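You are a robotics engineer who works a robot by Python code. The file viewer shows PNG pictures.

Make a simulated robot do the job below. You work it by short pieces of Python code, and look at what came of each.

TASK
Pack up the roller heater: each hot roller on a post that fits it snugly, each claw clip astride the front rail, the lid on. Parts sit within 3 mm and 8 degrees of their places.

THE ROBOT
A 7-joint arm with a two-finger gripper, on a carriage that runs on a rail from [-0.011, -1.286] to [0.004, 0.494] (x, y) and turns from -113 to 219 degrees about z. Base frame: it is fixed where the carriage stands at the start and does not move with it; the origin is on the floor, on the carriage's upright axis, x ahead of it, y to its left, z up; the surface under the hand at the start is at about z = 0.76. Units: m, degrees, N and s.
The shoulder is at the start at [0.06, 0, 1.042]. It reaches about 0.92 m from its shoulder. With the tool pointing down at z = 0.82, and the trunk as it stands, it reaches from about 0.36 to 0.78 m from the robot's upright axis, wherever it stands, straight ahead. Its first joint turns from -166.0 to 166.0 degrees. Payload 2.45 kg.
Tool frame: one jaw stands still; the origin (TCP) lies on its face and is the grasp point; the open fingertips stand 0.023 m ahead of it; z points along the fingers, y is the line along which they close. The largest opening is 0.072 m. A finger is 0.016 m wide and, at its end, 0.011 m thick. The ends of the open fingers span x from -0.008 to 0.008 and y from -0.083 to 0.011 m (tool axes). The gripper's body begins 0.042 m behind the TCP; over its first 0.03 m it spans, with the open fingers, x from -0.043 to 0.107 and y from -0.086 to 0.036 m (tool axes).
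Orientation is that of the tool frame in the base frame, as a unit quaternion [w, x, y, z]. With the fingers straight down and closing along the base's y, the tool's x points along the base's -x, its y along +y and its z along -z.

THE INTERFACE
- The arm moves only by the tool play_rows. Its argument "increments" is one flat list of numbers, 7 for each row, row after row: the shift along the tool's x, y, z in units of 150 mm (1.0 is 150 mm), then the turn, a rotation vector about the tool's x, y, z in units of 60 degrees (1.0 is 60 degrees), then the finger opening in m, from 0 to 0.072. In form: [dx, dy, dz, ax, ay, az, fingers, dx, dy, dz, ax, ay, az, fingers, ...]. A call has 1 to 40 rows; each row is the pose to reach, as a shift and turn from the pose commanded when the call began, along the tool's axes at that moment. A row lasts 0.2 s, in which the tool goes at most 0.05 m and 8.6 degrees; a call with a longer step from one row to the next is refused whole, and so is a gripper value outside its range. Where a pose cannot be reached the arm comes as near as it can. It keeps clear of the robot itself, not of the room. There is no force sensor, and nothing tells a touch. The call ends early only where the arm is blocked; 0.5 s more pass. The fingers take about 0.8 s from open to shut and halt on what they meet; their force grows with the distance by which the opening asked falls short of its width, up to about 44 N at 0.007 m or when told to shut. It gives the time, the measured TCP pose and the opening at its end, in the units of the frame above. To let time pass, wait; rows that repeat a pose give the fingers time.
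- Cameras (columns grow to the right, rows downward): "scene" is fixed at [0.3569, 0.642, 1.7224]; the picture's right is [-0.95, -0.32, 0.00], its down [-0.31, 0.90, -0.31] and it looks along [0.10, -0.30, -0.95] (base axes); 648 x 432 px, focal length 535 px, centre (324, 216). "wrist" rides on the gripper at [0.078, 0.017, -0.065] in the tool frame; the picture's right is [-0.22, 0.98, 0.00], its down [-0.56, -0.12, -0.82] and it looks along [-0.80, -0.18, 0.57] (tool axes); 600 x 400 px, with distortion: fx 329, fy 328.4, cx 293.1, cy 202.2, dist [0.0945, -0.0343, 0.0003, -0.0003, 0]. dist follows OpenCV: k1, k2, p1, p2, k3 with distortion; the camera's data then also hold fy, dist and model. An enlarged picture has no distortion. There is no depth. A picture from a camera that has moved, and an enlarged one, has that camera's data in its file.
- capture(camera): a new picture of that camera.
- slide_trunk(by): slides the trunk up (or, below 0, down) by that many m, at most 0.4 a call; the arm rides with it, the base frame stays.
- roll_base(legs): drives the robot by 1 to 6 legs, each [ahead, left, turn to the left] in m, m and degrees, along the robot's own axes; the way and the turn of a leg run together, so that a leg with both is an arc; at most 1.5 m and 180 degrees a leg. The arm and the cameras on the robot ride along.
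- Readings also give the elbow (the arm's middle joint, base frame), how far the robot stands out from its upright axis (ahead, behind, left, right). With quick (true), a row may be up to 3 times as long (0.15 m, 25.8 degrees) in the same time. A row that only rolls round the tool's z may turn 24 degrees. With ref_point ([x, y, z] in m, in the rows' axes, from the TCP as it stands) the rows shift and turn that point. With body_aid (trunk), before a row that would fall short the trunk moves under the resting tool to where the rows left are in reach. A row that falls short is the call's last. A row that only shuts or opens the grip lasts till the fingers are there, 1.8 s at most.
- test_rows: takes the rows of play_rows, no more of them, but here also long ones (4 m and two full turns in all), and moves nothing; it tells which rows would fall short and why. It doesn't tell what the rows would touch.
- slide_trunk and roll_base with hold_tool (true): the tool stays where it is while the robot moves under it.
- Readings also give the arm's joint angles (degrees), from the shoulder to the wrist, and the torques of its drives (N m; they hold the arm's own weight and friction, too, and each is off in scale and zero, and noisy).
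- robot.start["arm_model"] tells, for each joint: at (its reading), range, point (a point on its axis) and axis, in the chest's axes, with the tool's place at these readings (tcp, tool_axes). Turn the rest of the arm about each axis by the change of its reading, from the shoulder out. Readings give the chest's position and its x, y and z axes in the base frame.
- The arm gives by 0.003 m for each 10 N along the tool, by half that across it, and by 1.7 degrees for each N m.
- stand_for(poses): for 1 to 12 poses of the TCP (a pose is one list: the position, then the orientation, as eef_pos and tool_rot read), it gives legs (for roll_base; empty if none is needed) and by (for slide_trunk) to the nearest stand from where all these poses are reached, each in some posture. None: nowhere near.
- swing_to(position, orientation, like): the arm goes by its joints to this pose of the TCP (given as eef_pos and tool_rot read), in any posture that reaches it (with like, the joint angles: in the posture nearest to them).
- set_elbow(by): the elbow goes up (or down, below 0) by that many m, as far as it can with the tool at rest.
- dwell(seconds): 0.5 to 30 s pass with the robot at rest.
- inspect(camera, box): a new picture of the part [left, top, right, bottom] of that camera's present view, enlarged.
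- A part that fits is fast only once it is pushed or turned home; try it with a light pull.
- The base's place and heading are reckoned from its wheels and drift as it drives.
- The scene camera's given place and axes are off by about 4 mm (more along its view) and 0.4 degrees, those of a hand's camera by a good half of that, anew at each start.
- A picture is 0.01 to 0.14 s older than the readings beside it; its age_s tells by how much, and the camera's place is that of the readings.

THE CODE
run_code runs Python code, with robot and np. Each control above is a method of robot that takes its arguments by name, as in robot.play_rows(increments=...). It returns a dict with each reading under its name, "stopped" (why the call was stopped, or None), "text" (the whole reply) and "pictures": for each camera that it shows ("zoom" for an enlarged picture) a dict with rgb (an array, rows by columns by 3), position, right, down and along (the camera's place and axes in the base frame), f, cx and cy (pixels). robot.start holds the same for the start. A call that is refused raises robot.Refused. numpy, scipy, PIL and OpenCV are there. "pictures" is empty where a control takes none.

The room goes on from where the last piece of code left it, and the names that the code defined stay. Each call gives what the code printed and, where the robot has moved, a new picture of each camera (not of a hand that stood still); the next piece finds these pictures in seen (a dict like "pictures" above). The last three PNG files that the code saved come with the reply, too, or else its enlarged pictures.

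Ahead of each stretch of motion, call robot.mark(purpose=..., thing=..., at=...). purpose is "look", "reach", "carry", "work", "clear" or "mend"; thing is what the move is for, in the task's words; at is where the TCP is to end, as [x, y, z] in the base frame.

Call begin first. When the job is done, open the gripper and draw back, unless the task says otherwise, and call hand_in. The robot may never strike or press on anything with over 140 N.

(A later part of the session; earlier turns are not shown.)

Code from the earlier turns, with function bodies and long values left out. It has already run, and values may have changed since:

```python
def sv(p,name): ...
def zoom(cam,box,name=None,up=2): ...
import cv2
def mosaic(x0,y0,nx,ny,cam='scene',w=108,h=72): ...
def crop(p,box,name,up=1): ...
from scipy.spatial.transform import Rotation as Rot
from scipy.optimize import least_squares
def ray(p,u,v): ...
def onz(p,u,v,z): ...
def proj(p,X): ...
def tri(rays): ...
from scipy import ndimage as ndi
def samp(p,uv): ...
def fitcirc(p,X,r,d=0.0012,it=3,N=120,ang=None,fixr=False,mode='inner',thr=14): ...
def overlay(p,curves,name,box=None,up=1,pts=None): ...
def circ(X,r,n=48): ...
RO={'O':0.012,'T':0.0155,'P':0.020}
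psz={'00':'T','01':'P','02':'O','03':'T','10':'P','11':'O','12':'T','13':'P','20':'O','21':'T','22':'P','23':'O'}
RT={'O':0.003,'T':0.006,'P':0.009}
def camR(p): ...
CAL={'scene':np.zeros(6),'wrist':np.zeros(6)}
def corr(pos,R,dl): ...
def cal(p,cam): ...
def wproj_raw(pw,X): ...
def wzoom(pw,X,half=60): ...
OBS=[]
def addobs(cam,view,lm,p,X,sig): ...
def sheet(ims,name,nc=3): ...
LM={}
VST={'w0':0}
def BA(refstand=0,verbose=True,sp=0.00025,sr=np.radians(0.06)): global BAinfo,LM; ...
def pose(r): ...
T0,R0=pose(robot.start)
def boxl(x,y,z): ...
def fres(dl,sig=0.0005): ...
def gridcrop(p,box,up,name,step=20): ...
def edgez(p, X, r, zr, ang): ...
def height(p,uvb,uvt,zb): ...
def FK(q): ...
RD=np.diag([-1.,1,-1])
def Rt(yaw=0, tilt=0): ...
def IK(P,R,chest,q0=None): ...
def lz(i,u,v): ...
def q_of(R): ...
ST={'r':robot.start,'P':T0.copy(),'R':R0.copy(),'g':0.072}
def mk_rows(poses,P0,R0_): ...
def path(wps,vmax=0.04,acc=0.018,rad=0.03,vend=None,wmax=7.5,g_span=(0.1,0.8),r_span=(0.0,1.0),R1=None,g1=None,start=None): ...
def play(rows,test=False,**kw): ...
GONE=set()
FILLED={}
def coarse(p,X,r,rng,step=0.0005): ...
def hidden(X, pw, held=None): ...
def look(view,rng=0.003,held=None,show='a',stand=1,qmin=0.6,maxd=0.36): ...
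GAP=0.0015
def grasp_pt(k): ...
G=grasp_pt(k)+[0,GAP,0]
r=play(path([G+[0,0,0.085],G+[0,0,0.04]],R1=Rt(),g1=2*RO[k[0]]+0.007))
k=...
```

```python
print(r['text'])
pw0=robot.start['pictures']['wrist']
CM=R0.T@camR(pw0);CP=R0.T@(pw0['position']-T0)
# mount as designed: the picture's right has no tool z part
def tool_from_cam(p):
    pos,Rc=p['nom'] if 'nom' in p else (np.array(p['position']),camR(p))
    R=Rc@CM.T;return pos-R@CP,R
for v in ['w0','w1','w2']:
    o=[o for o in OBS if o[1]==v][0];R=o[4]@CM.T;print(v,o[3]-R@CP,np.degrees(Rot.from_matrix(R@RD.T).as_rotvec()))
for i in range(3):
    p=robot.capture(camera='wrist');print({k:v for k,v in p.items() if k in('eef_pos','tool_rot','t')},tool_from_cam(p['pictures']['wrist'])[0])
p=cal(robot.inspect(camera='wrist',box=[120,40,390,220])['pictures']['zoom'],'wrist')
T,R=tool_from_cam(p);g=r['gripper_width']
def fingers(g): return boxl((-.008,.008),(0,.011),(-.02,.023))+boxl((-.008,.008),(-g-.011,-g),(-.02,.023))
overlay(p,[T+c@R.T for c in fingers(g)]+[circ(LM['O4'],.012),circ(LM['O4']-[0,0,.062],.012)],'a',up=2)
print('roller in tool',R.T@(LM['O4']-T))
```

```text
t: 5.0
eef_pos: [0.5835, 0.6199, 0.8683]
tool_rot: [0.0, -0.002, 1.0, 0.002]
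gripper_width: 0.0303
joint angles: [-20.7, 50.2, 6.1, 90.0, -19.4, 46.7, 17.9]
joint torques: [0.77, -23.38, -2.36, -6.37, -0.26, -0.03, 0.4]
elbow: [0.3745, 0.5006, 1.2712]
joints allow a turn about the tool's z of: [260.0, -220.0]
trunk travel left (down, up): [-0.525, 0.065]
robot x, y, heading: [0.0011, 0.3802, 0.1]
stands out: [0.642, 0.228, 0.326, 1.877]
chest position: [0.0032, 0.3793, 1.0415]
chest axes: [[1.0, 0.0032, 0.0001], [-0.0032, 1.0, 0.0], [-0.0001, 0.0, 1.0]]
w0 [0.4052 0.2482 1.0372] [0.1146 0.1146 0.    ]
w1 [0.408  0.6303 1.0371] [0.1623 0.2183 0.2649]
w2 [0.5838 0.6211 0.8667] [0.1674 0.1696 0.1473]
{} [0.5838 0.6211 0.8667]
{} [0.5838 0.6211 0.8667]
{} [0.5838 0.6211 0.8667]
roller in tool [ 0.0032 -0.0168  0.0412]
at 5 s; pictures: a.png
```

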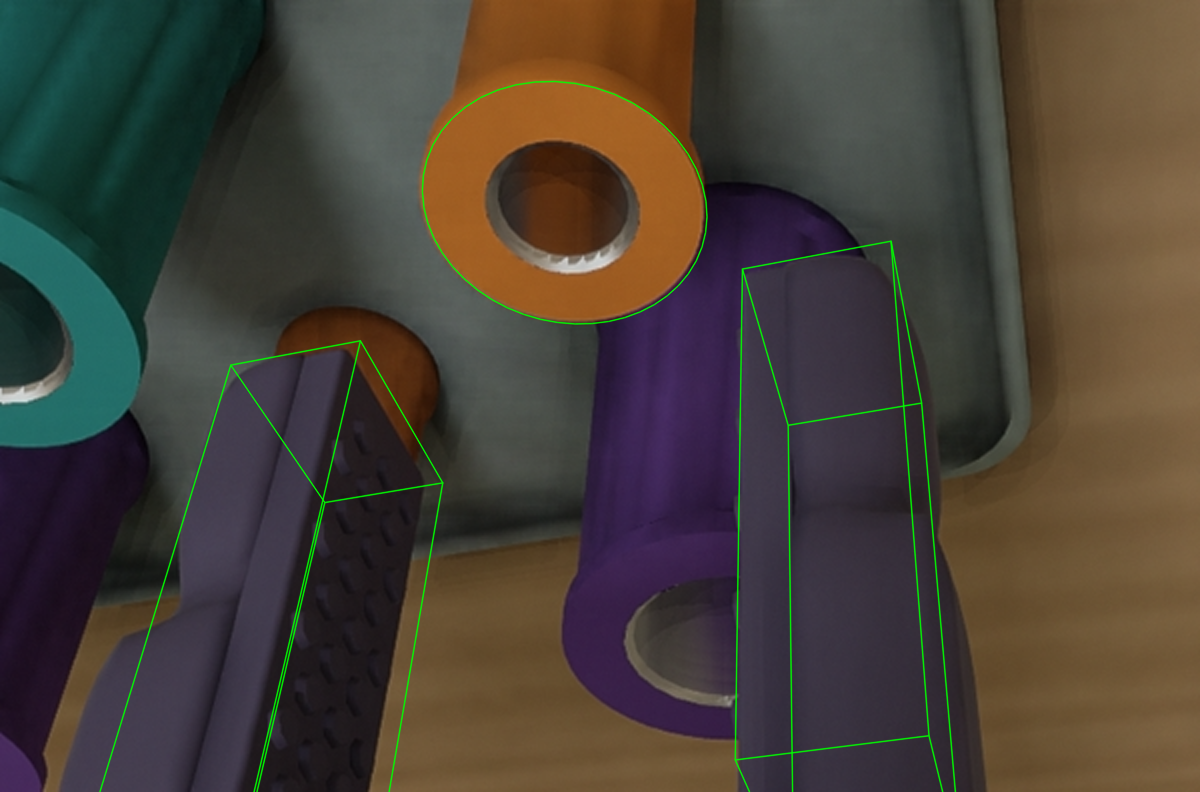

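```python
def view_tool(view):
    o=[o for o in OBS if o[1]==view][0]
    P,Q=corr(o[3],o[4],CAL['wrist']);P,Q=corr(P,Q,BAinfo['views'][view])
    Pt,Qt=corr(CP,CM,CAL['wrist'])      # camera in tool
    R=Q@Qt.T;return P-R@Pt,R
def reloc(view,**kw):
    BA(refstand=1,sp=0.0007,sr=np.radians(0.08),**kw)
    P,R=view_tool(view);print('visual - tracked mm',((P-ST['P'])*1e3).round(2),'tilt',np.degrees(Rot.from_matrix(R@ST['R'].T).as_rotvec()).round(2))
    ST['P'],ST['R']=P,R
reloc('w2')
print('roller in tool',ST['R'].T@(LM['O4']-ST['P']))
def grasp(k,sq=0.004):
    G=grasp_pt(k)
    rows=path([G+[0,GAP,0.027],G+[0,GAP,0.006],G+[0,0.0004,0]],rad=0.006,vmax=0.02,acc=0.01,R1=Rt())
    rows+=[rows[-1],(rows[-1][0],rows[-1][1],2*RO[k[0]]-sq)]
    GONE.add(k);return play(rows)
r=grasp('O4')
p=cal(robot.inspect(camera='wrist',box=[60,0,480,280])['pictures']['zoom'],'wrist')
T,R=tool_from_cam(p);print(T)
overlay(p,[circ(T+R@[0,-.0115,0],.012),circ(T+R@[0,-.0115,.062],.012)],'a',up=2)
```

```text
scene [0.997  0.1192 2.7895] [-0.2237  0.0447 -0.2333]
wrist [2.1889 2.2333 3.2456] [ 0.1877 -0.1249  0.0659] sd [0.4171 0.4042 0.8814] [0.1062 0.1461 0.1212]
grid [ 0.5084  0.1656 -0.0032  0.0501  0.0561  0.8576  0.8256] sd [0.0015 0.002  0.0032 0.0002 0.0002 0.0011 0.0012]
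stand [-0.0001  0.0002  0.0008]
s0 23 rms 0.39 [0. 0. 0.] [0. 0. 0.]
w0 14 rms 0.32 [ 0.01 -0.09  0.06] [0.047 0.007 0.006]
w1 7 rms 0.24 [-0.7  -0.36 -0.11] [ 0.001 -0.067  0.029]
w2 2 rms 0.19 [0.71 0.47 0.05] [-0.018  0.027 -0.022]
visual - tracked mm [1.93 1.99 1.81] tilt [0.16 0.15 0.18]
roller in tool [ 0.0034 -0.017   0.0415]
t=6.7 n=6 pos=[0.5798 0.6145 0.8249] err mm=[-1.  -2.7 -0.7] deg=[-0.34 -0.11 -0.23] grip=0.0234 stopped=None
[0.5813 0.6173 0.8243]
at 7 s; pictures: scene, wrist, a.png
```

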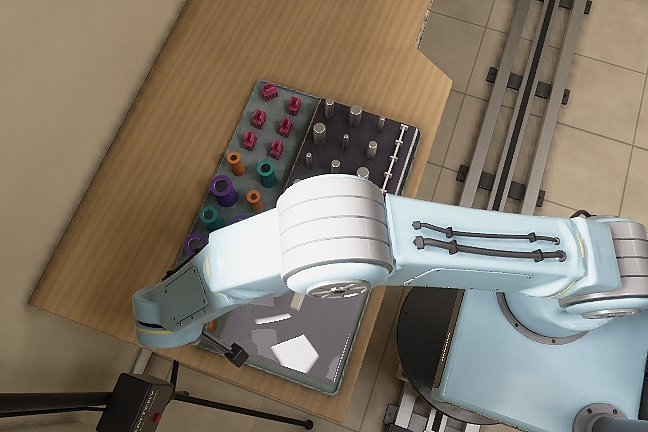

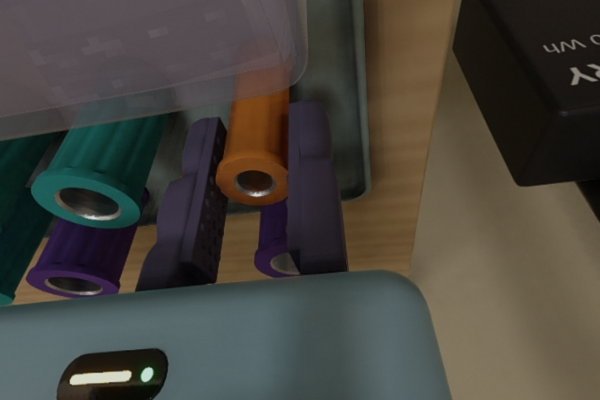

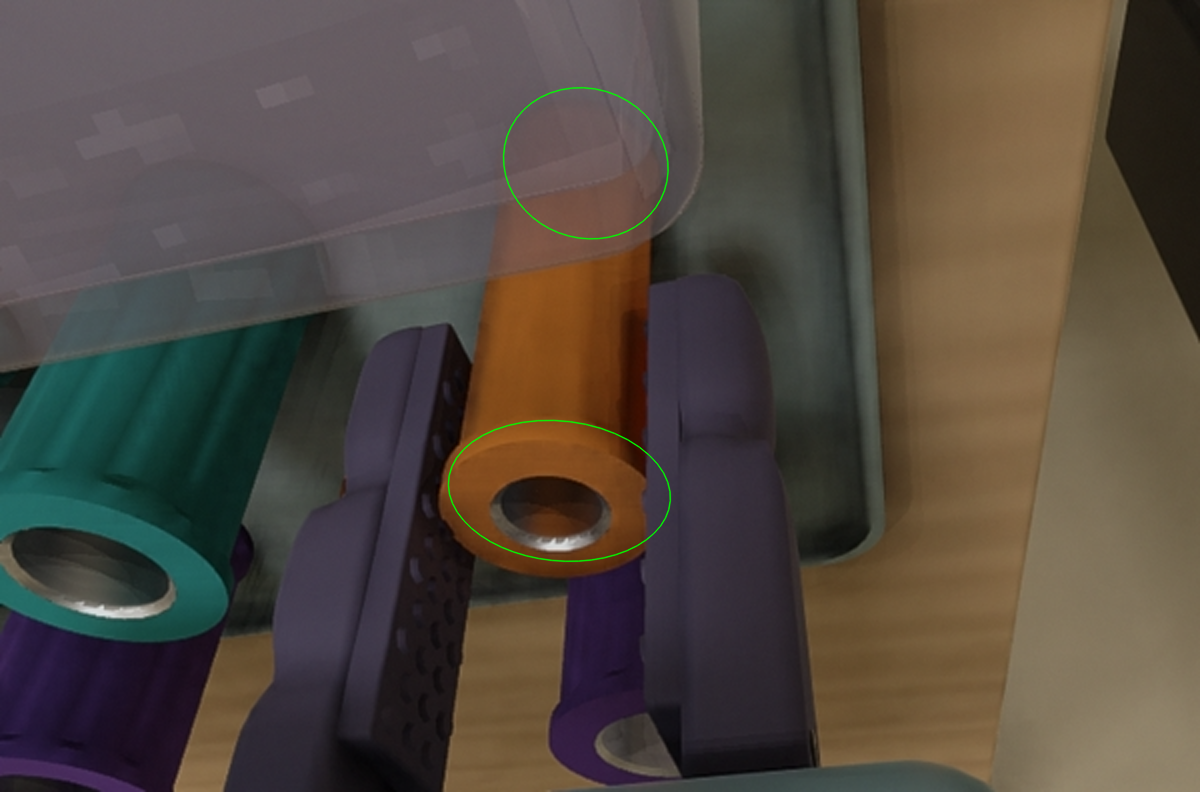

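```python
def toolcam(p):
    """picture with the calibrated camera given in the tool frame"""
    q=dict(p);P,Q=corr(CP,CM,CAL['wrist']);q.update(position=P,right=Q[:,0],down=Q[:,1],along=Q[:,2]);return q
def tzoom(Xs,pad=1.25,mn=100):
    P,Q=corr(CP,CM,CAL['wrist']);pt=dict(position=P,right=Q[:,0],down=Q[:,1],along=Q[:,2])
    uv,_=wproj_raw(pt,Xs);uv=np.clip(uv,0,[600,400]);c=(uv.min(0)+uv.max(0))/2
    w=min(600,max(mn,np.ptp(uv[:,0])*pad,np.ptp(uv[:,1])*1.5*pad));h=w*2/3
    l=min(max(c[0]-w/2,0),600-w);t=min(max(c[1]-h/2,0),400-h)
    return toolcam(robot.inspect(camera='wrist',box=[int(l),int(t),int(l+w),int(t+h)])['pictures']['zoom'])
def fing_hides(Xs,g):
    o=corr(CP,CM,CAL['wrist'])[0]
    pts=o+np.linspace(0.3,1,200)[None,:,None]*(Xs-o)[:,None,:]
    inx=(np.abs(pts[...,0])<0.0088+0.0025*np.clip((0.012-pts[...,2])/0.035,0,1))&(pts[...,2]<0.024)
    y=pts[...,1]
    return (inx&(((y>-0.0009)&(y<0.014))|((y<-g+0.0009)&(y>-g-0.014)))).any(1)
def edgefit(model,x0,sig0,ds=(10,5,3),fs=0.7,minw=0.8):
    """model(x)-> list of (picture, points Nx3, tangents Nx3); sig0: prior spread"""
    x=np.array(x0,float);x0=np.array(x0,float);sig0=np.array(sig0,float)
    for d in ds:
        data=[]
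        for p,X,Tn,vis in model(x):
            uv=proj(p,X);t=proj(p,X+Tn*1e-4)-uv;t/=np.linalg.norm(t,axis=1,keepdims=True)+1e-12;n=np.stack([-t[:,1],t[:,0]],1)
            k=p['f']/1500;s=np.linspace(-d,d,41)*k
            c,ok=samp(p,uv[:,None]+n[:,None]*s[None,:,None])
            st=s[1]-s[0];g=np.linalg.norm(ndi.gaussian_filter1d(c,max(1.0/st,0.7),axis=1,order=1,mode='nearest'),axis=2)/st
            gw=g*np.exp(-0.5*(s/(d*k*0.8))**2);j=np.clip(gw.argmax(1),1,39);i=np.arange(len(j))
            den=g[i,j-1]-2*g[i,j]+g[i,j+1];dj=np.clip(0.5*(g[i,j-1]-g[i,j+1])/np.where(np.abs(den)<1e-9,-1,den),-1,1)
            good=ok.all(1)&vis&(g[i,j]>minw)&(j>1)&(j<39)
            data.append((uv+n*(s[j]+dj*st)[:,None],n,good,k))
        def f(z):
            r=[((proj(p,X)-q)*n).sum(1)[good]/k/fs for (p,X,Tn,vis),(q,n,good,k) in zip(model(z*sig0+x0,True) if False else model(z*sig0+x0),data)]
            r=np.concatenate(r);return np.r_[np.sign(r)*np.sqrt(np.log1p(r*r)),z]
        o=least_squares(f,(x-x0)/sig0);x=o.x*sig0+x0
    r=o.fun[:-len(x)];info=dict(n=[int(a[2].sum()) for a in data],inl=float((np.abs(r)<1.0).mean()),sd=np.sqrt(np.diag(np.linalg.inv(o.jac.T@o.jac)))*sig0)
    return x,info
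RI={'O':0.00657,'T':0.0096,'P':0.01265};RB={'O':0.011,'T':0.0145,'P':0.019};HR=0.062
def roller_model(kind,pt,pb,g,bottom=True,rb=None):
    r=RO[kind];cam=pt['position'];vis={}
    def m(x):
        c=x[:3];Q=Rot.from_rotvec([x[3],x[4],0]).as_matrix();out=[];rbb=x[5]
        th=np.linspace(0,2*np.pi,60,endpoint=False);e=np.stack([np.cos(th),np.sin(th),0*th],1)@Q.T;t=np.stack([-np.sin(th),np.cos(th),0*th],1)@Q.T
        cur=[(pt,c+r*e,t),(pt,c+RI[kind]*e,t)]
        cl=Q.T@(cam-c);a0=np.arctan2(cl[1],cl[0]);D=np.hypot(*cl[:2])
        if bottom:
            zz=np.linspace(0.028,0.050,20)
            for sg in (-1,1):
                a=a0+sg*np.arccos(rbb/D)
                cur.append((pb,c+np.stack([rbb*np.cos(a)+0*zz,rbb*np.sin(a)+0*zz,zz],1)@Q.T,np.tile(Q[:,2],(20,1))))
            th=a0+np.linspace(-1,1,50)*np.arccos(r/D)*0.97;e=np.stack([np.cos(th),np.sin(th),0*th],1)@Q.T;t=np.stack([-np.sin(th),np.cos(th),0*th],1)@Q.T
            cur.append((pb,c+Q[:,2]*HR+r*e,t))
        for i,(p,X,t) in enumerate(cur):
            if i not in vis: vis[i]=~fing_hides(X,g)
            out.append((p,X,t,vis[i]))
        return out
    return m
def inhand(kind,bottom=True,name='b',x0=None):
    r=RO[kind];g=2*r;c=np.array([0,-r+0.0002,-0.0008]) if x0 is None else np.array(x0)
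    pt=tzoom(circ(c,r),1.4);pb=tzoom(np.vstack([circ(c+[0,0,HR],r),circ(c+[0,0,0.025],r)]),1.2)
    m=roller_model(kind,pt,pb,g,False)
    sig=[.002,.001,.002,.03,.03,.0005]
    x,info=edgefit(m,list(c)+[0,0,RB[kind]],sig,ds=(30,15,6,3))
    if bottom:
        m=roller_model(kind,pt,pb,g,True);x[3:5]=0
        x,info=edgefit(m,x,sig,ds=(20,10,5,3))
    Q=Rot.from_rotvec([x[3],x[4],0]).as_matrix();bot=x[:3]+Q[:,2]*HR
    print('in hand: top',(x[:3]*1e3).round(2),'tilt',np.degrees(x[3:5]).round(2),'bottom',(bot*1e3).round(2),'rb',round(x[5]*1e3,2),info['n'],round(info['inl'],2))
    cs=m(x);sheet([overlay(p,[X for q,X,t,v in cs if q is p],None) for p in (pt,pb)],name,2)
    return x[:3],Q
c,Q=inhand('O',bottom=False)
_=look('w3',held=0.012);print(view_tool('w2')[0])
```

```text
in hand: top [ -0.54 -12.59  -1.8 ] tilt [-0.07  0.28] bottom [ -0.24 -12.51  60.2 ] rb 11.0 [37, 60] 0.98
w3 {'T4': (1.2, -0.5)}
[0.5843 0.6217 0.8671]
at 7 s; pictures: b.png, a.png
```

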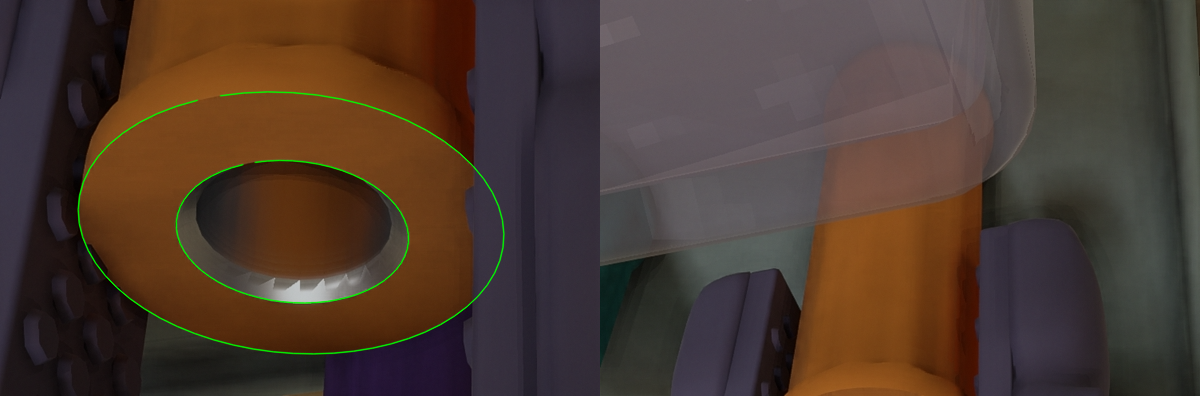

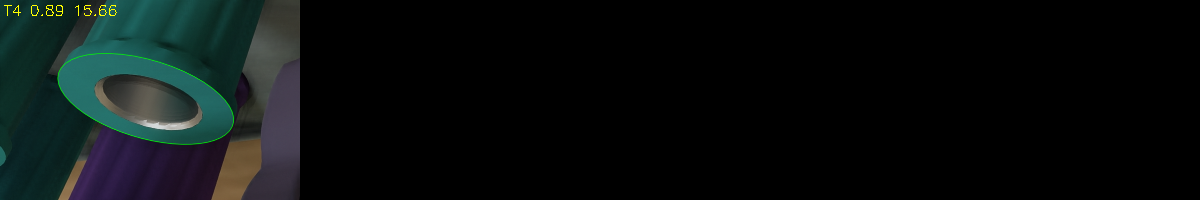

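```python
OBS[:]=[o for o in OBS if o[1]!='w3']
YO=0.0006
def grasp_pt(k): return np.array([LM[k][0],LM[k][1]+RO[k[0]]+YO,LM[k][2]+0.0005])
NAME={'O':'small hot roller','T':'medium hot roller','P':'large hot roller'}
ZC=0.955;HPOST=0.0522
def carry(kind,post,c):
    bot=c+[0,0,HR];H=LM[post]+[0,0,0.008]-Rt()@bot
    robot.mark(purpose='carry',thing=NAME[kind],at=list(H-[0,0,0.008+HPOST]))
    P=ST['P'];return play(path([[P[0],P[1],ZC],[H[0],H[1],ZC],H],rad=[0.04,0.025],R1=Rt()))
r=carry('O','20',c)
c,Q=inhand('O')
_=look('w4',held=0.012)
reloc('w4')
bot=ST['P']+ST['R']@(c+Q[:,2]*HR);print('bottom - post mm',(bot-LM['20'])*1e3)
```

```text
t=10.8 n=18 pos=[0.4015 0.1797 0.9279] err mm=[-6.2  1.2  2.1] deg=[-0.34 -0.11 -0.23] grip=0.0234 stopped=None
in hand: top [ -0.68 -12.62  -1.7 ] tilt [-0.02  0.26] bottom [ -0.39 -12.6   60.3 ] rb 10.74 [36, 60, 20, 8, 50] 0.95
w4 {'01': (0.9, 0.9), '02': (1.0, 0.8), '11': (1.0, 1.2), '12': (0.6, 1.1), '21': (1.2, 1.2), 'O1': (0.1, 0.8), 'P1': (0.1, 0.5), 'T1': (0.4, 0.7)}
scene [0.497  0.1002 4.2656] [-0.2507  0.041  -0.2962]
wrist [2.0421 2.181  3.0714] [ 0.1562 -0.0373  0.0554] sd [0.3751 0.3864 0.8655] [0.0917 0.0945 0.0866]
grid [ 0.5088  0.167  -0.0022  0.0499  0.0559  0.8581  0.8262] sd [0.0009 0.0008 0.0018 0.0001 0.0001 0.0008 0.0009]
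stand [0.0008 0.0011 0.0007]
s0 23 rms 0.39 [0. 0. 0.] [0. 0. 0.]
w0 14 rms 0.34 [ 0.04 -0.25  0.2 ] [ 0.075 -0.009 -0.017]
w1 7 rms 0.18 [-0.75 -0.29  0.08] [ 0.009 -0.066  0.019]
w2 2 rms 0.23 [ 0.91  0.66 -0.13] [-0.023  0.027 -0.024]
w4 8 rms 0.81 [-0.19 -0.09 -0.16] [-0.035  0.025  0.031]
visual - tracked mm [-2.79  2.06  0.64] tilt [-0.22  0.12 -0.24]
bottom - post mm [-3.7584  0.532   8.0197]
at 11 s; pictures: scene, wrist, b.png, a.png
```

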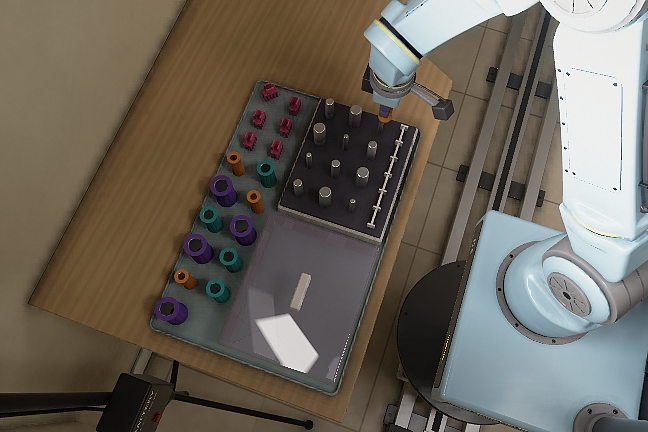

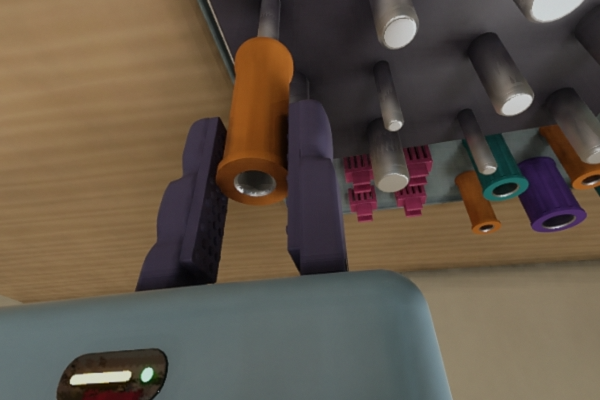

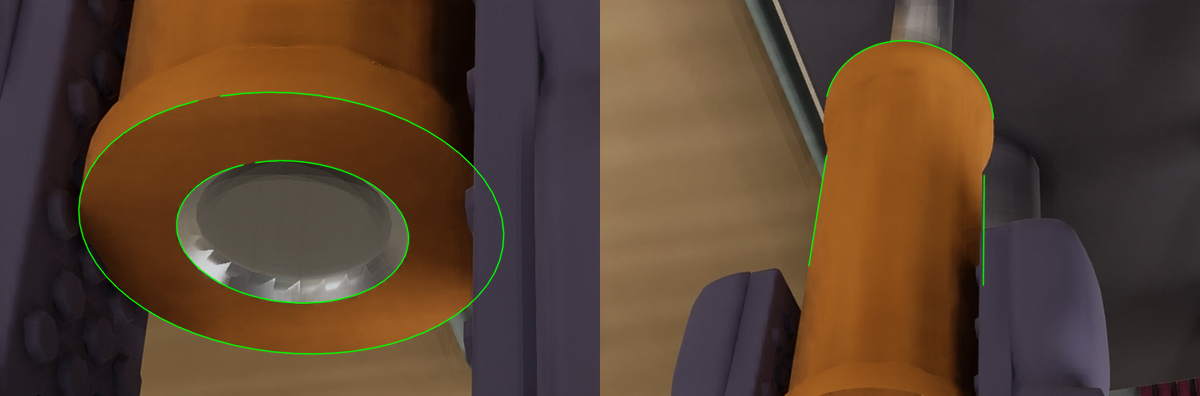

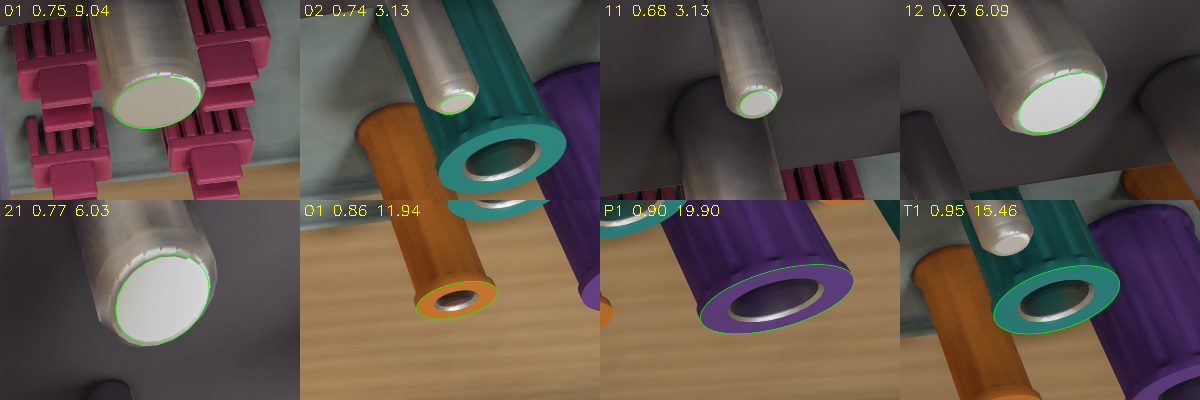

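```python
def szoom(X,w=54):
    u,v=proj(cal(robot.start['pictures']['scene'],'scene'),X);h=w*2/3
    return cal(robot.inspect(camera='scene',box=[int(u-w/2),int(v-h/2),int(u-w/2)+w,int(v-h/2)+int(h)])['pictures']['zoom'],'scene')
p=szoom(LM['20'])
overlay(p,[circ(bot,.012)[0:25],circ(LM['20']-[0,0,HPOST],.005),circ(LM['20'],.003)],'a',up=2)
```

```text
at 11 s; pictures: a.png
```

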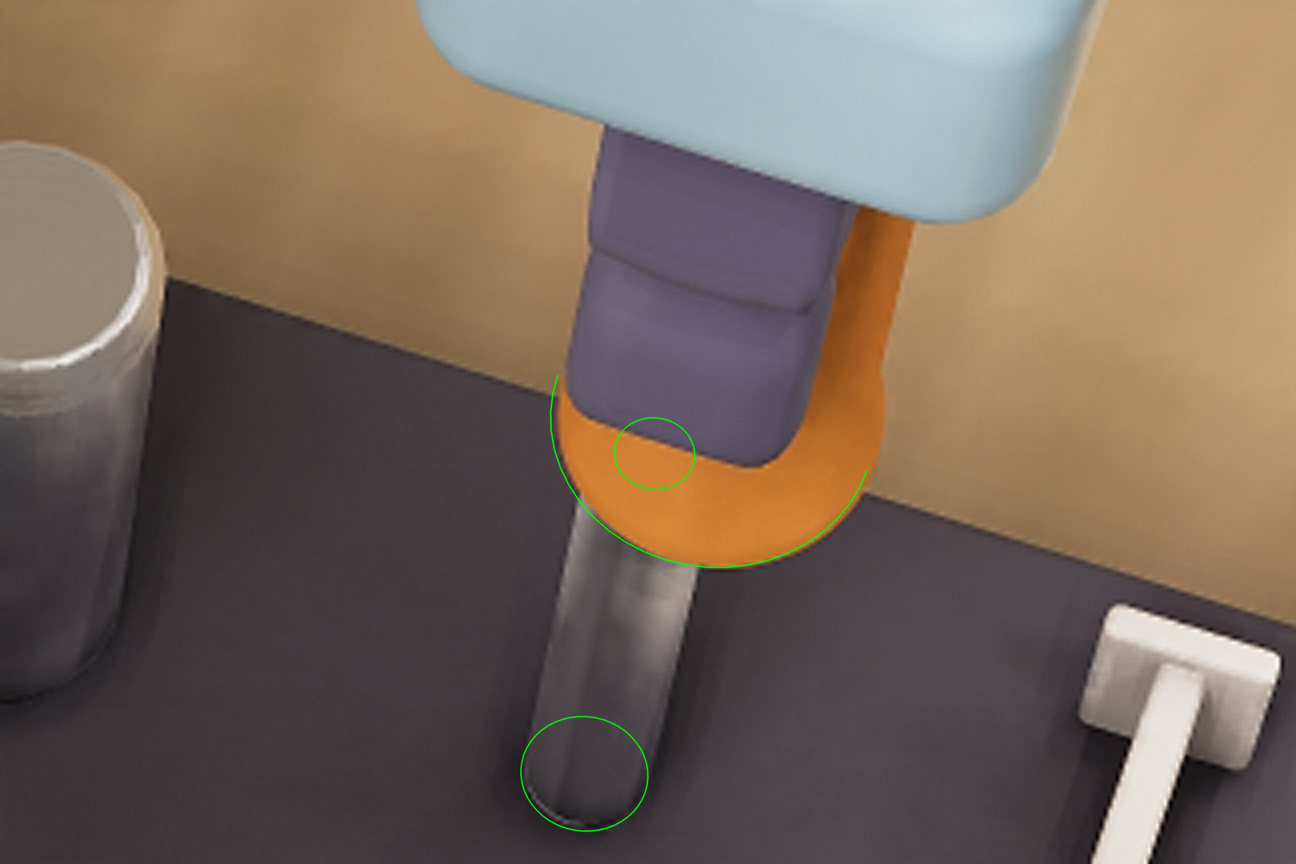

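```python
def upright(Q): return Rt()@Q.T
def tcp_for(post,c,Q,h):
    R=upright(Q);return LM[post]+[0,0,h]-R@(c+Q[:,2]*HR),R
H,R=tcp_for('20',c,Q,0.002)
r=play(path([H],R1=R,vmax=0.01,acc=0.005))
_=look('w5',held=0.012,show=None);reloc('w5',verbose=False)
bot=ST['P']+ST['R']@(c+Q[:,2]*HR);print('bottom - post mm',(bot-LM['20'])*1e3)
def scene_bottom(bot,kind,post,name='a'):
    p=szoom(bot,54 if kind!='P' else 72)
    X,rr,q,_=fitcirc(p,bot,RO[kind],d=0.0015,ang=(10,170),fixr=True,mode='max',N=60)
    overlay(p,[circ(X,RO[kind])[0:25]],name,up=1)
    print('scene: bottom - post mm',((X-LM[post])*1e3).round(2),q);return X
X=scene_bottom(bot,'O','20')
```

```text
t=11.7 n=2 pos=[0.4074 0.1785 0.9221] err mm=[-0.8 -1.3  1.7] deg=[-0.09 -0.31  0.34] grip=0.0234 stopped=None
w5 {'01': (-1.9, -0.4), '02': (-1.6, -0.8), '11': (-1.1, -0.2), '12': (-1.7, -1.1), '21': (-0.7, -0.2), 'O1': (-2.5, -0.8), 'P1': (-2.6, -1.2), 'T1': (-2.1, -0.9)}
visual - tracked mm [0.36 0.24 0.24] tilt [-0.14 -0.15  0.33]
bottom - post mm [0.5997 0.0662 2.5982]
scene: bottom - post mm [0.39 0.14 2.6 ] 0.9833333333333333
at 12 s; pictures: scene, wrist, a.png
```

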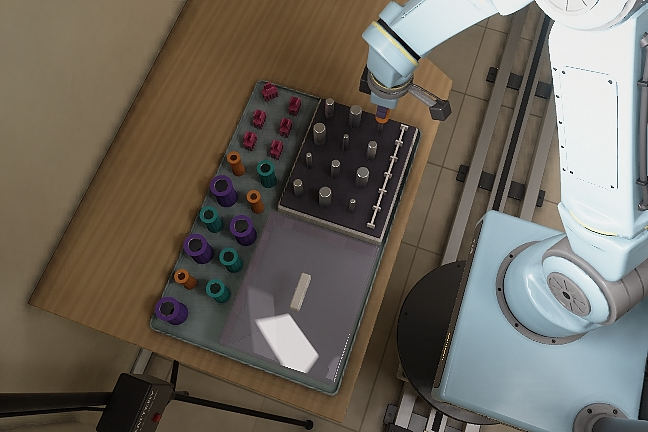

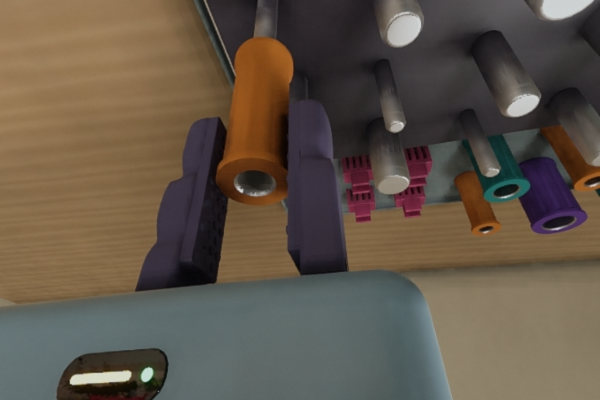

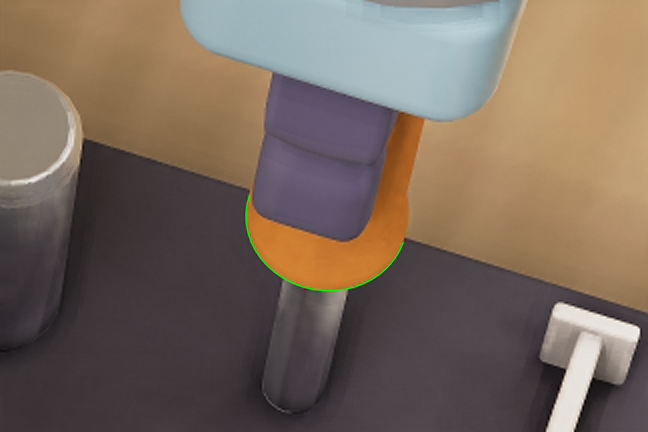

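```python
def reloc(view,k=0.35,**kw):
    BA(refstand=1,sp=0.001,sr=np.radians(0.18),**kw)
    P,R=view_tool(view);d=Rot.from_matrix(R@ST['R'].T).as_rotvec()
    print('visual - tracked mm',((P-ST['P'])*1e3).round(2),'tilt',np.degrees(d).round(2))
    ST['Rv']=R;ST['P']=P;ST['R']=Rot.from_rotvec(d*k).as_matrix()@ST['R']
reloc('w5',k=0)
bot=ST['P']+ST['Rv']@(c+Q[:,2]*HR);print('bottom - post mm',(bot-LM['20'])*1e3,np.degrees(Rot.from_matrix(ST['Rv']@Q@RD.T).as_rotvec()))
X=scene_bottom(bot,'O','20',None)
off=(bot+X)/2-LM['20']
P=ST['P']-[off[0],off[1],0]
rows=path([P-[0,0,0.002],P-[0,0,off[2]+HPOST+0.0003]],rad=0.002,vmax=0.013,acc=0.006,vend=[(0,0.008,0.004),(-0.003,0,0.003)])
print(len(rows));r=play(rows);print(r['joint torques'])
c2,Q2=inhand('O',x0=c)
_=look('w6',held=0.012,show=None);reloc('w6',verbose=False)
print('top - post',(ST['P']+ST['Rv']@c2-LM['20'])*1e3)
```

```text
scene [-0.3251  0.1636  4.1704] [-0.2561  0.0923 -0.2972]
wrist [1.9378 2.1781 2.9562] [0.1386 0.0194 0.0795] sd [0.3953 0.4111 0.8737] [0.1101 0.1183 0.1093]
grid [ 0.5088  0.1669 -0.0025  0.05    0.056   0.8578  0.826 ] sd [0.0009 0.0009 0.002  0.0001 0.0001 0.0009 0.001 ]
stand [0.0008 0.0011 0.0002]
s0 23 rms 0.4 [0. 0. 0.] [0. 0. 0.]
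w0 14 rms 0.3 [ 0.08 -0.29  0.25] [ 0.145 -0.015 -0.022]
w1 7 rms 0.17 [-0.64 -0.48  0.27] [ 0.014 -0.117  0.029]
w2 2 rms 0.1 [ 0.96  0.5  -0.2 ] [-0.041  0.061 -0.036]
w4 8 rms 0.77 [-0.31 -0.47  0.17] [-0.031  0.024  0.048]
w5 8 rms 0.7 [-0.08  0.79 -0.53] [ 0.036 -0.036  0.045]
visual - tracked mm [-0.05 -0.11  0.03] tilt [ 0.01  0.04 -0.03]
bottom - post mm [0.5579 0.0407 2.6353] [-0.129  -0.1095  0.2952]
scene: bottom - post mm [0.38 0.16 2.64] 1.0
8
t=13.6 n=8 pos=[0.4079 0.1774 0.8671] err mm=[-0.2 -2.4  1.5] deg=[ 0.05 -0.05 -0.1 ] grip=0.0234 stopped=None
[0.97, -16.8, -2.01, -4.03, -0.21, -0.19, 0.37]
in hand: top [ -0.5  -12.58  -1.86] tilt [-0.08  0.21] bottom [ -0.28 -12.5   60.14] rb 10.76 [36, 60, 20, 8, 50] 0.95
w6 {'02': (1.5, 0.9), '11': (1.0, 0.4), '21': (0.2, 0.7), 'T1': (1.4, 1.2)}
visual - tracked mm [ 1.39 -0.46 -0.11] tilt [-0.06 -0.11  0.01]
top - post [ 1.523  -0.5323  9.2808]
at 14 s; pictures: scene, wrist, b.png
```

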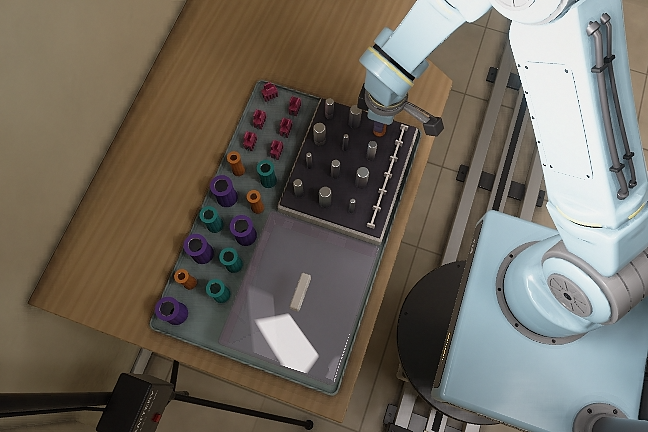

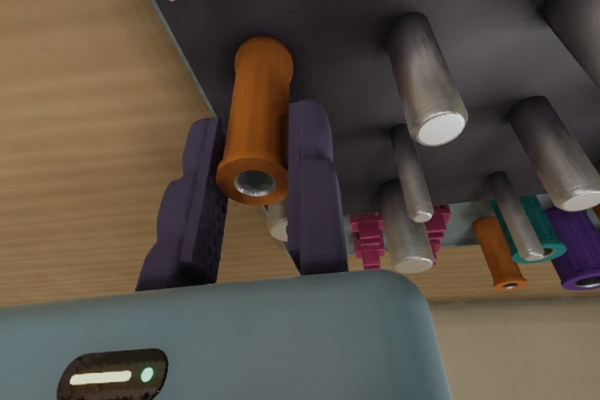

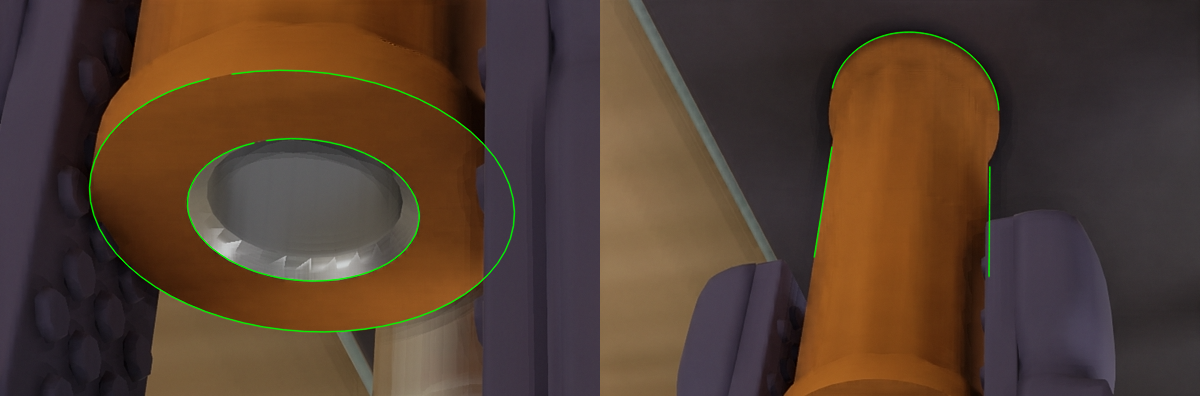

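```python
def release(kind,post):
    P=ST['P'];robot.mark(purpose='clear',thing=NAME[kind],at=[P[0],P[1]+0.0015,0.915])
    FILLED[post]=kind
    return play([(P+[0,0.0015,0],ST['R'],2*RO[kind]+0.006)])
def to_roller(k,zt=0.918):
    G=grasp_pt(k)+[0,GAP,0];P=ST['P'].copy();g0=ST['g']
    robot.mark(purpose='reach',thing=NAME[k[0]],at=list(G))
    rows=path([[P[0],P[1],zt],[G[0],G[1],zt],G+[0,0,0.036]],rad=[0.022,0.035],R1=Rt(),r_span=(0.2,0.9))
    rows=[(p,R,g0 if np.linalg.norm(p-P)<0.07 else 2*RO[k[0]]+0.0075) for p,R,g in rows]
    return play(rows)
ST['P']=ST['P']-[0.0007,0,0]
release('O','20')
r=to_roller('T4')
_=look('w7',rng=0.005);reloc('w7',verbose=False)
print('roller in tool',ST['Rv'].T@(LM['T4']-ST['P']))
p=szoom(LM['20']);sv(p,'b')
```

```text
t=14.2 n=1 pos=[0.4073 0.1789 0.8661] err mm=[-1.4 -2.   0.6] deg=[ 0.07 -0.12 -0.1 ] grip=0.0298 stopped=None
t=17.7 n=15 pos=[0.5814 0.5613 0.8648] err mm=[ 1.1 -3.6  1.9] deg=[ 0.   -0.34 -0.46] grip=0.0377 stopped=None
w7 {'P4': (-0.6, -0.2), 'T3': (-0.6, -0.3), 'T4': (-0.7, -0.3)}
visual - tracked mm [ 0.95 -1.7   0.79] tilt [-0.02 -0.16 -0.48]
roller in tool [ 0.0012 -0.016   0.0372]
Traceback (most recent call last):
  File "code27", line 17, in <module>
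    p=szoom(LM['20']);sv(p,'b')
                      ~~^^^^^^^
  File "code1", line 8, in sv
    Image.fromarray(np.asarray(p['rgb']).astype(np.uint8)).save(name)
    ~~~~~~~~~~~~~~~~~~~~~~~~~~~~~~~~~~~~~~~~~~~~~~~~~~~~~~~~~~~^^^^^^
ValueError: unknown file extension:
at 18 s; pictures: scene, wrist, a.png
```

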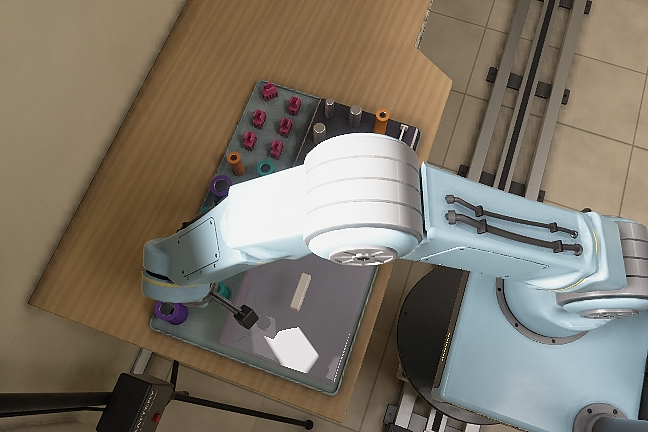

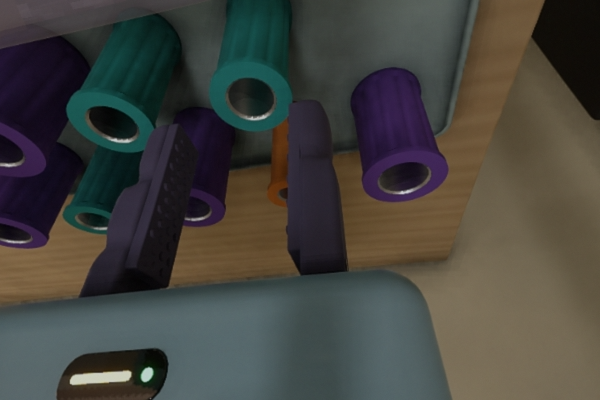

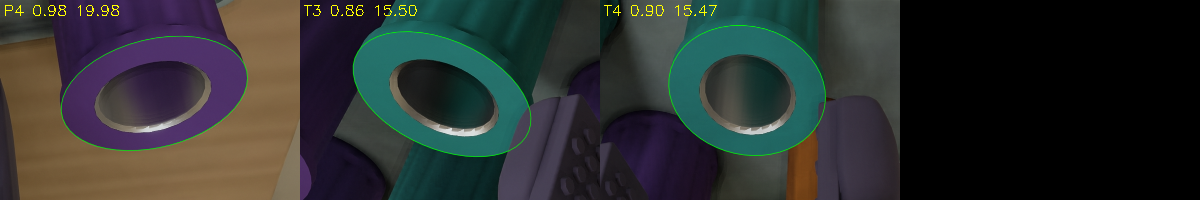

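```python
VN=[8]
def vw(): VN[0]+=1;return f'w{VN[0]:02d}'
def locate(held=None,show=None,rng=0.005,k=0.15):
    v=vw();o=look(v,held=held,show=show,rng=rng)
    if len(o)==0: print('NO LANDMARKS');ST['Rv']=ST['R'];return 0
    reloc(v,k=k,verbose=False);return len(o)
def grasp(k,sq=0.004):
    G=grasp_pt(k)
    rows=path([G+[0,GAP,0.026],G+[0,GAP,0.006],G+[0,0.0003,0]],rad=0.006,vmax=0.02,acc=0.01,R1=Rt())
    rows+=[rows[-1],(rows[-1][0],rows[-1][1],2*RO[k[0]]-sq)]
    GONE.add(k);return play(rows)
def pick_and_carry(k,post):
    global c,Q,bot,Xs
    kind=k[0];assert psz[post]==kind and post not in FILLED
    r=grasp(k)
    assert abs(r['gripper_width']-2*RO[kind]+0.0007)<0.003,'grip width'
    c,Q=inhand(kind,bottom=False,x0=[0,-RO[kind]-YO,-0.0005])
    assert abs(c[0])<0.004 and abs(c[2])<0.004
    carry(kind,post,c)
    c,Q=inhand(kind,x0=c)
    locate(held=RO[kind])
    bot=ST['P']+ST['Rv']@(c+Q[:,2]*HR);print('wrist: bottom - post mm',((bot-LM[post])*1e3).round(2))
    Xs=scene_bottom(bot,kind,post)
pick_and_carry('T4','21')
```

```text
t=19.5 n=6 pos=[0.5789 0.5634 0.8273] err mm=[-1.1 -0.2  0.3] deg=[ 0.   -0.34  0.11] grip=0.0302 stopped=None
in hand: top [ -0.99 -16.18   0.97] tilt [ 0.23 -0.2 ] bottom [ -1.2  -16.43  62.97] rb 14.5 [38, 60] 0.93
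t=23.0 n=15 pos=[0.4069 0.2383 0.93  ] err mm=[-0.7 -1.1  0.9] deg=[ 0.   -0.34  0.11] grip=0.0302 stopped=None
in hand: top [ -0.76 -16.03   0.74] tilt [0.19 0.03] bottom [ -0.73 -16.23  62.74] rb 14.38 [37, 60, 20, 9, 50] 0.95
w09 {'02': (1.5, -0.3), '03': (1.6, 0.3), '12': (1.2, 0.0), '13': (0.7, 0.1), 'O1': (2.4, -0.1), 'O2': (1.4, 0.1), 'P1': (2.0, 0.2), 'T1': (1.7, -0.2), 'T2': (1.7, 0.4)}
visual - tracked mm [-0.48  0.93  0.73] tilt [ 0.02 -0.05  0.12]
wrist: bottom - post mm [-0.62  0.9   8.79]
scene: bottom - post mm [-0.81  0.98  8.79] 0.9833333333333333
at 23 s; pictures: scene, wrist, b.png, a.png
```

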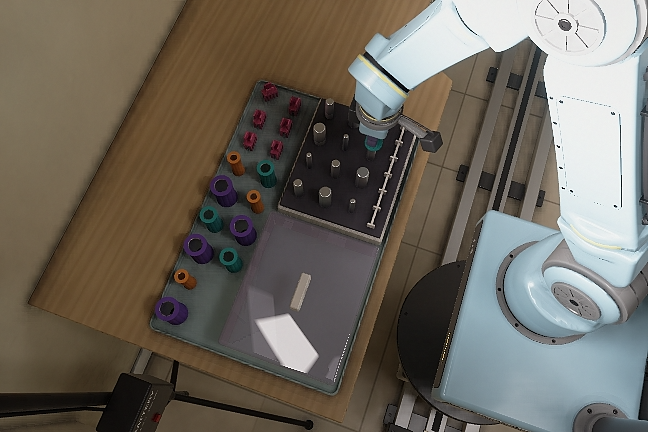

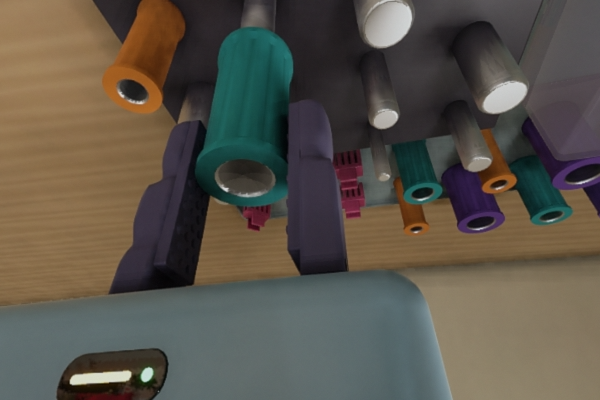

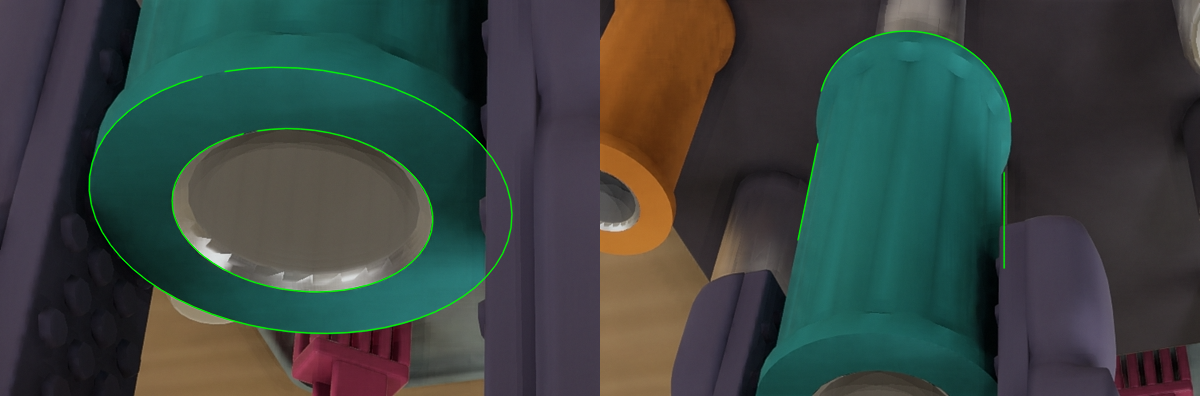

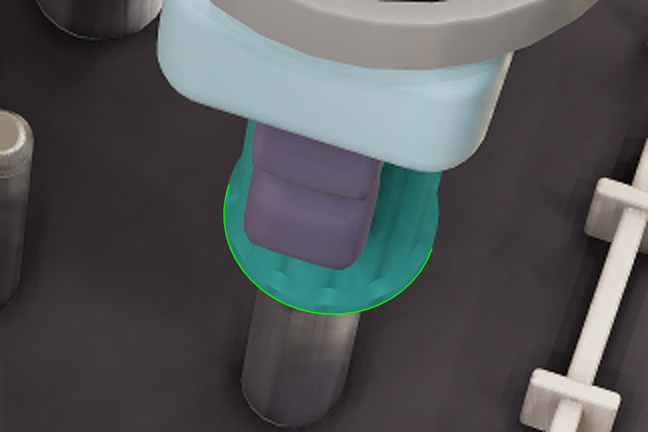

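```python
def insert(kind,post,use_scene=True):
    off=((bot+Xs)/2 if use_scene else bot)-LM[post]
    assert np.linalg.norm(off[:2])<0.005 and 0.004<off[2]<0.014
    P=ST['P']-[off[0],off[1],0]
    rows=path([P-[0,0,off[2]-0.004],P-[0,0,off[2]+HPOST+0.0002]],rad=0.003,vmax=0.013,acc=0.006,vend=[(0,0.014,0.0042),(-0.003,0,0.003)])
    r=play(rows);Pk=ST['P'].copy()
    c2,Q2=inhand(kind,x0=c)
    n=locate(held=RO[kind],k=0)
    top=(ST['P']+ST['Rv']@c2-LM[post])*1e3;print('seated: top - post',top.round(2),'slip',((c2-c)*1e3).round(2),r['joint torques'])
    ST['P']=(ST['P']+Pk)/2
    return r['stopped'] is None and abs(top[2]-9.8)<1.6 and np.linalg.norm(c2-c)<0.0015
def next_roller(k):
    to_roller(k);locate(show='a');print('roller in tool',(ST['Rv'].T@(LM[k]-ST['P'])*1e3).round(1))
if insert('T','21'):
    release('T','21');next_roller('P4')
```

```text
t=25.2 n=10 pos=[0.4071 0.2378 0.8696] err mm=[-0.7 -1.6  0.9] deg=[-0.12 -0.34 -0.02] grip=0.0302 stopped=None
in hand: top [ -0.76 -16.06   0.7 ] tilt [0.19 0.05] bottom [ -0.71 -16.26  62.7 ] rb 14.32 [37, 60, 20, 9, 50] 0.91
w10 {'02': (-0.6, -0.7), '03': (-0.5, -1.0), '12': (-0.4, -0.9), '22': (-0.7, -0.5), 'T1': (-0.7, -0.9)}
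visual - tracked mm [ 0.45  0.14 -0.24] tilt [-0.08 -0.12  0.13]
seated: top - post [0.7  0.32 9.4 ] slip [ 0.   -0.03 -0.03] [1.4, -12.93, -1.48, -2.0, -0.15, 0.0, 0.45]
t=26.1 n=1 pos=[0.4064 0.2389 0.8672] err mm=[-1.7 -2.1 -1.4] deg=[-0.   -0.34 -0.02] grip=0.0373 stopped=None
t=29.7 n=16 pos=[0.6402 0.6229 0.8631] err mm=[-1.8 -4.  -0. ] deg=[ 0.11  0.   -0.11] grip=0.0471 stopped=None
w11 {'P4': (0.9, 1.7)}
visual - tracked mm [-0.27 -1.39 -0.85] tilt [ 0.05  0.27 -0.06]
roller in tool [ -0.9 -20.3  35.8]
at 30 s; pictures: scene, wrist, b.png, a.png
```

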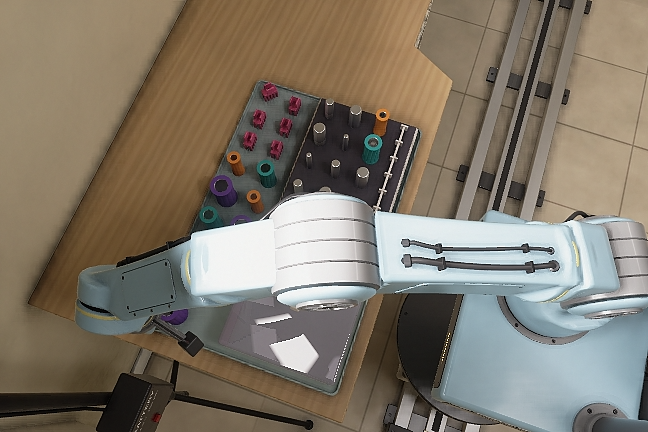

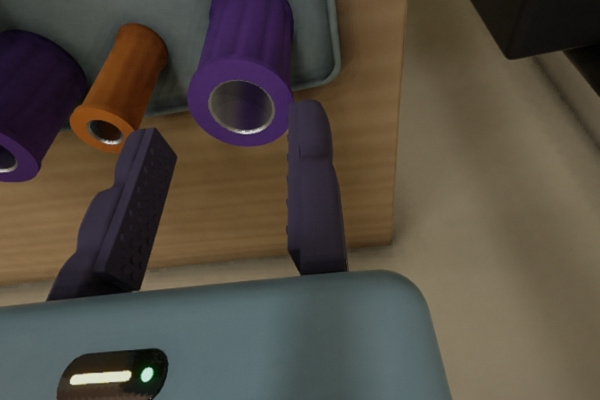

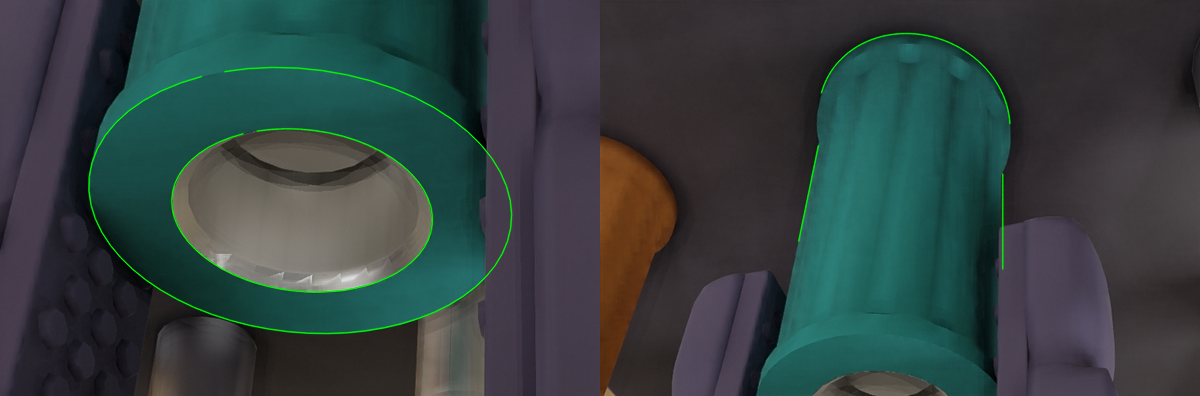

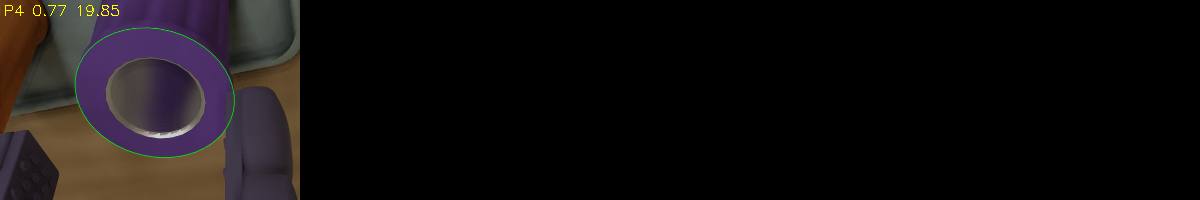

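```python
def aim(k):
    x0=ST['Rv'].T@(LM[k]-ST['P'])
    r_=RO[k[0]];pt=tzoom(circ(x0,r_),1.4)
    m=roller_model(k[0],pt,pt,ST['g'],False)
    x,info=edgefit(m,list(x0)+[0,0,RB[k[0]]],[.002,.002,.002,.004,.004,.0005],ds=(12,6,3))
    print('aim',k,(x0*1e3).round(1),'->',(x[:3]*1e3).round(1),info['n'],round(info['inl'],2))
    assert info['inl']>0.75 and np.linalg.norm(x[:3]-x0)<0.004
    ST['P']=LM[k]-ST['Rv']@x[:3]
aim('P4')
pick_and_carry('P4','22')
```

```text
aim P4 [ -0.9 -20.3  35.8] -> [ -1.4 -20.6  36.5] [51, 60] 0.7
Traceback (most recent call last):
  File "code30", line 10, in <module>
    aim('P4')
    ~~~^^^^^^
  File "code30", line 8, in aim
    assert info['inl']>0.75 and np.linalg.norm(x[:3]-x0)<0.004
           ^^^^^^^^^^^^^^^^^^^^^^^^^^^^^^^^^^^^^^^^^^^^^^^^^^^
AssertionError
at 30 s; pictures: 165_zoom.png
```

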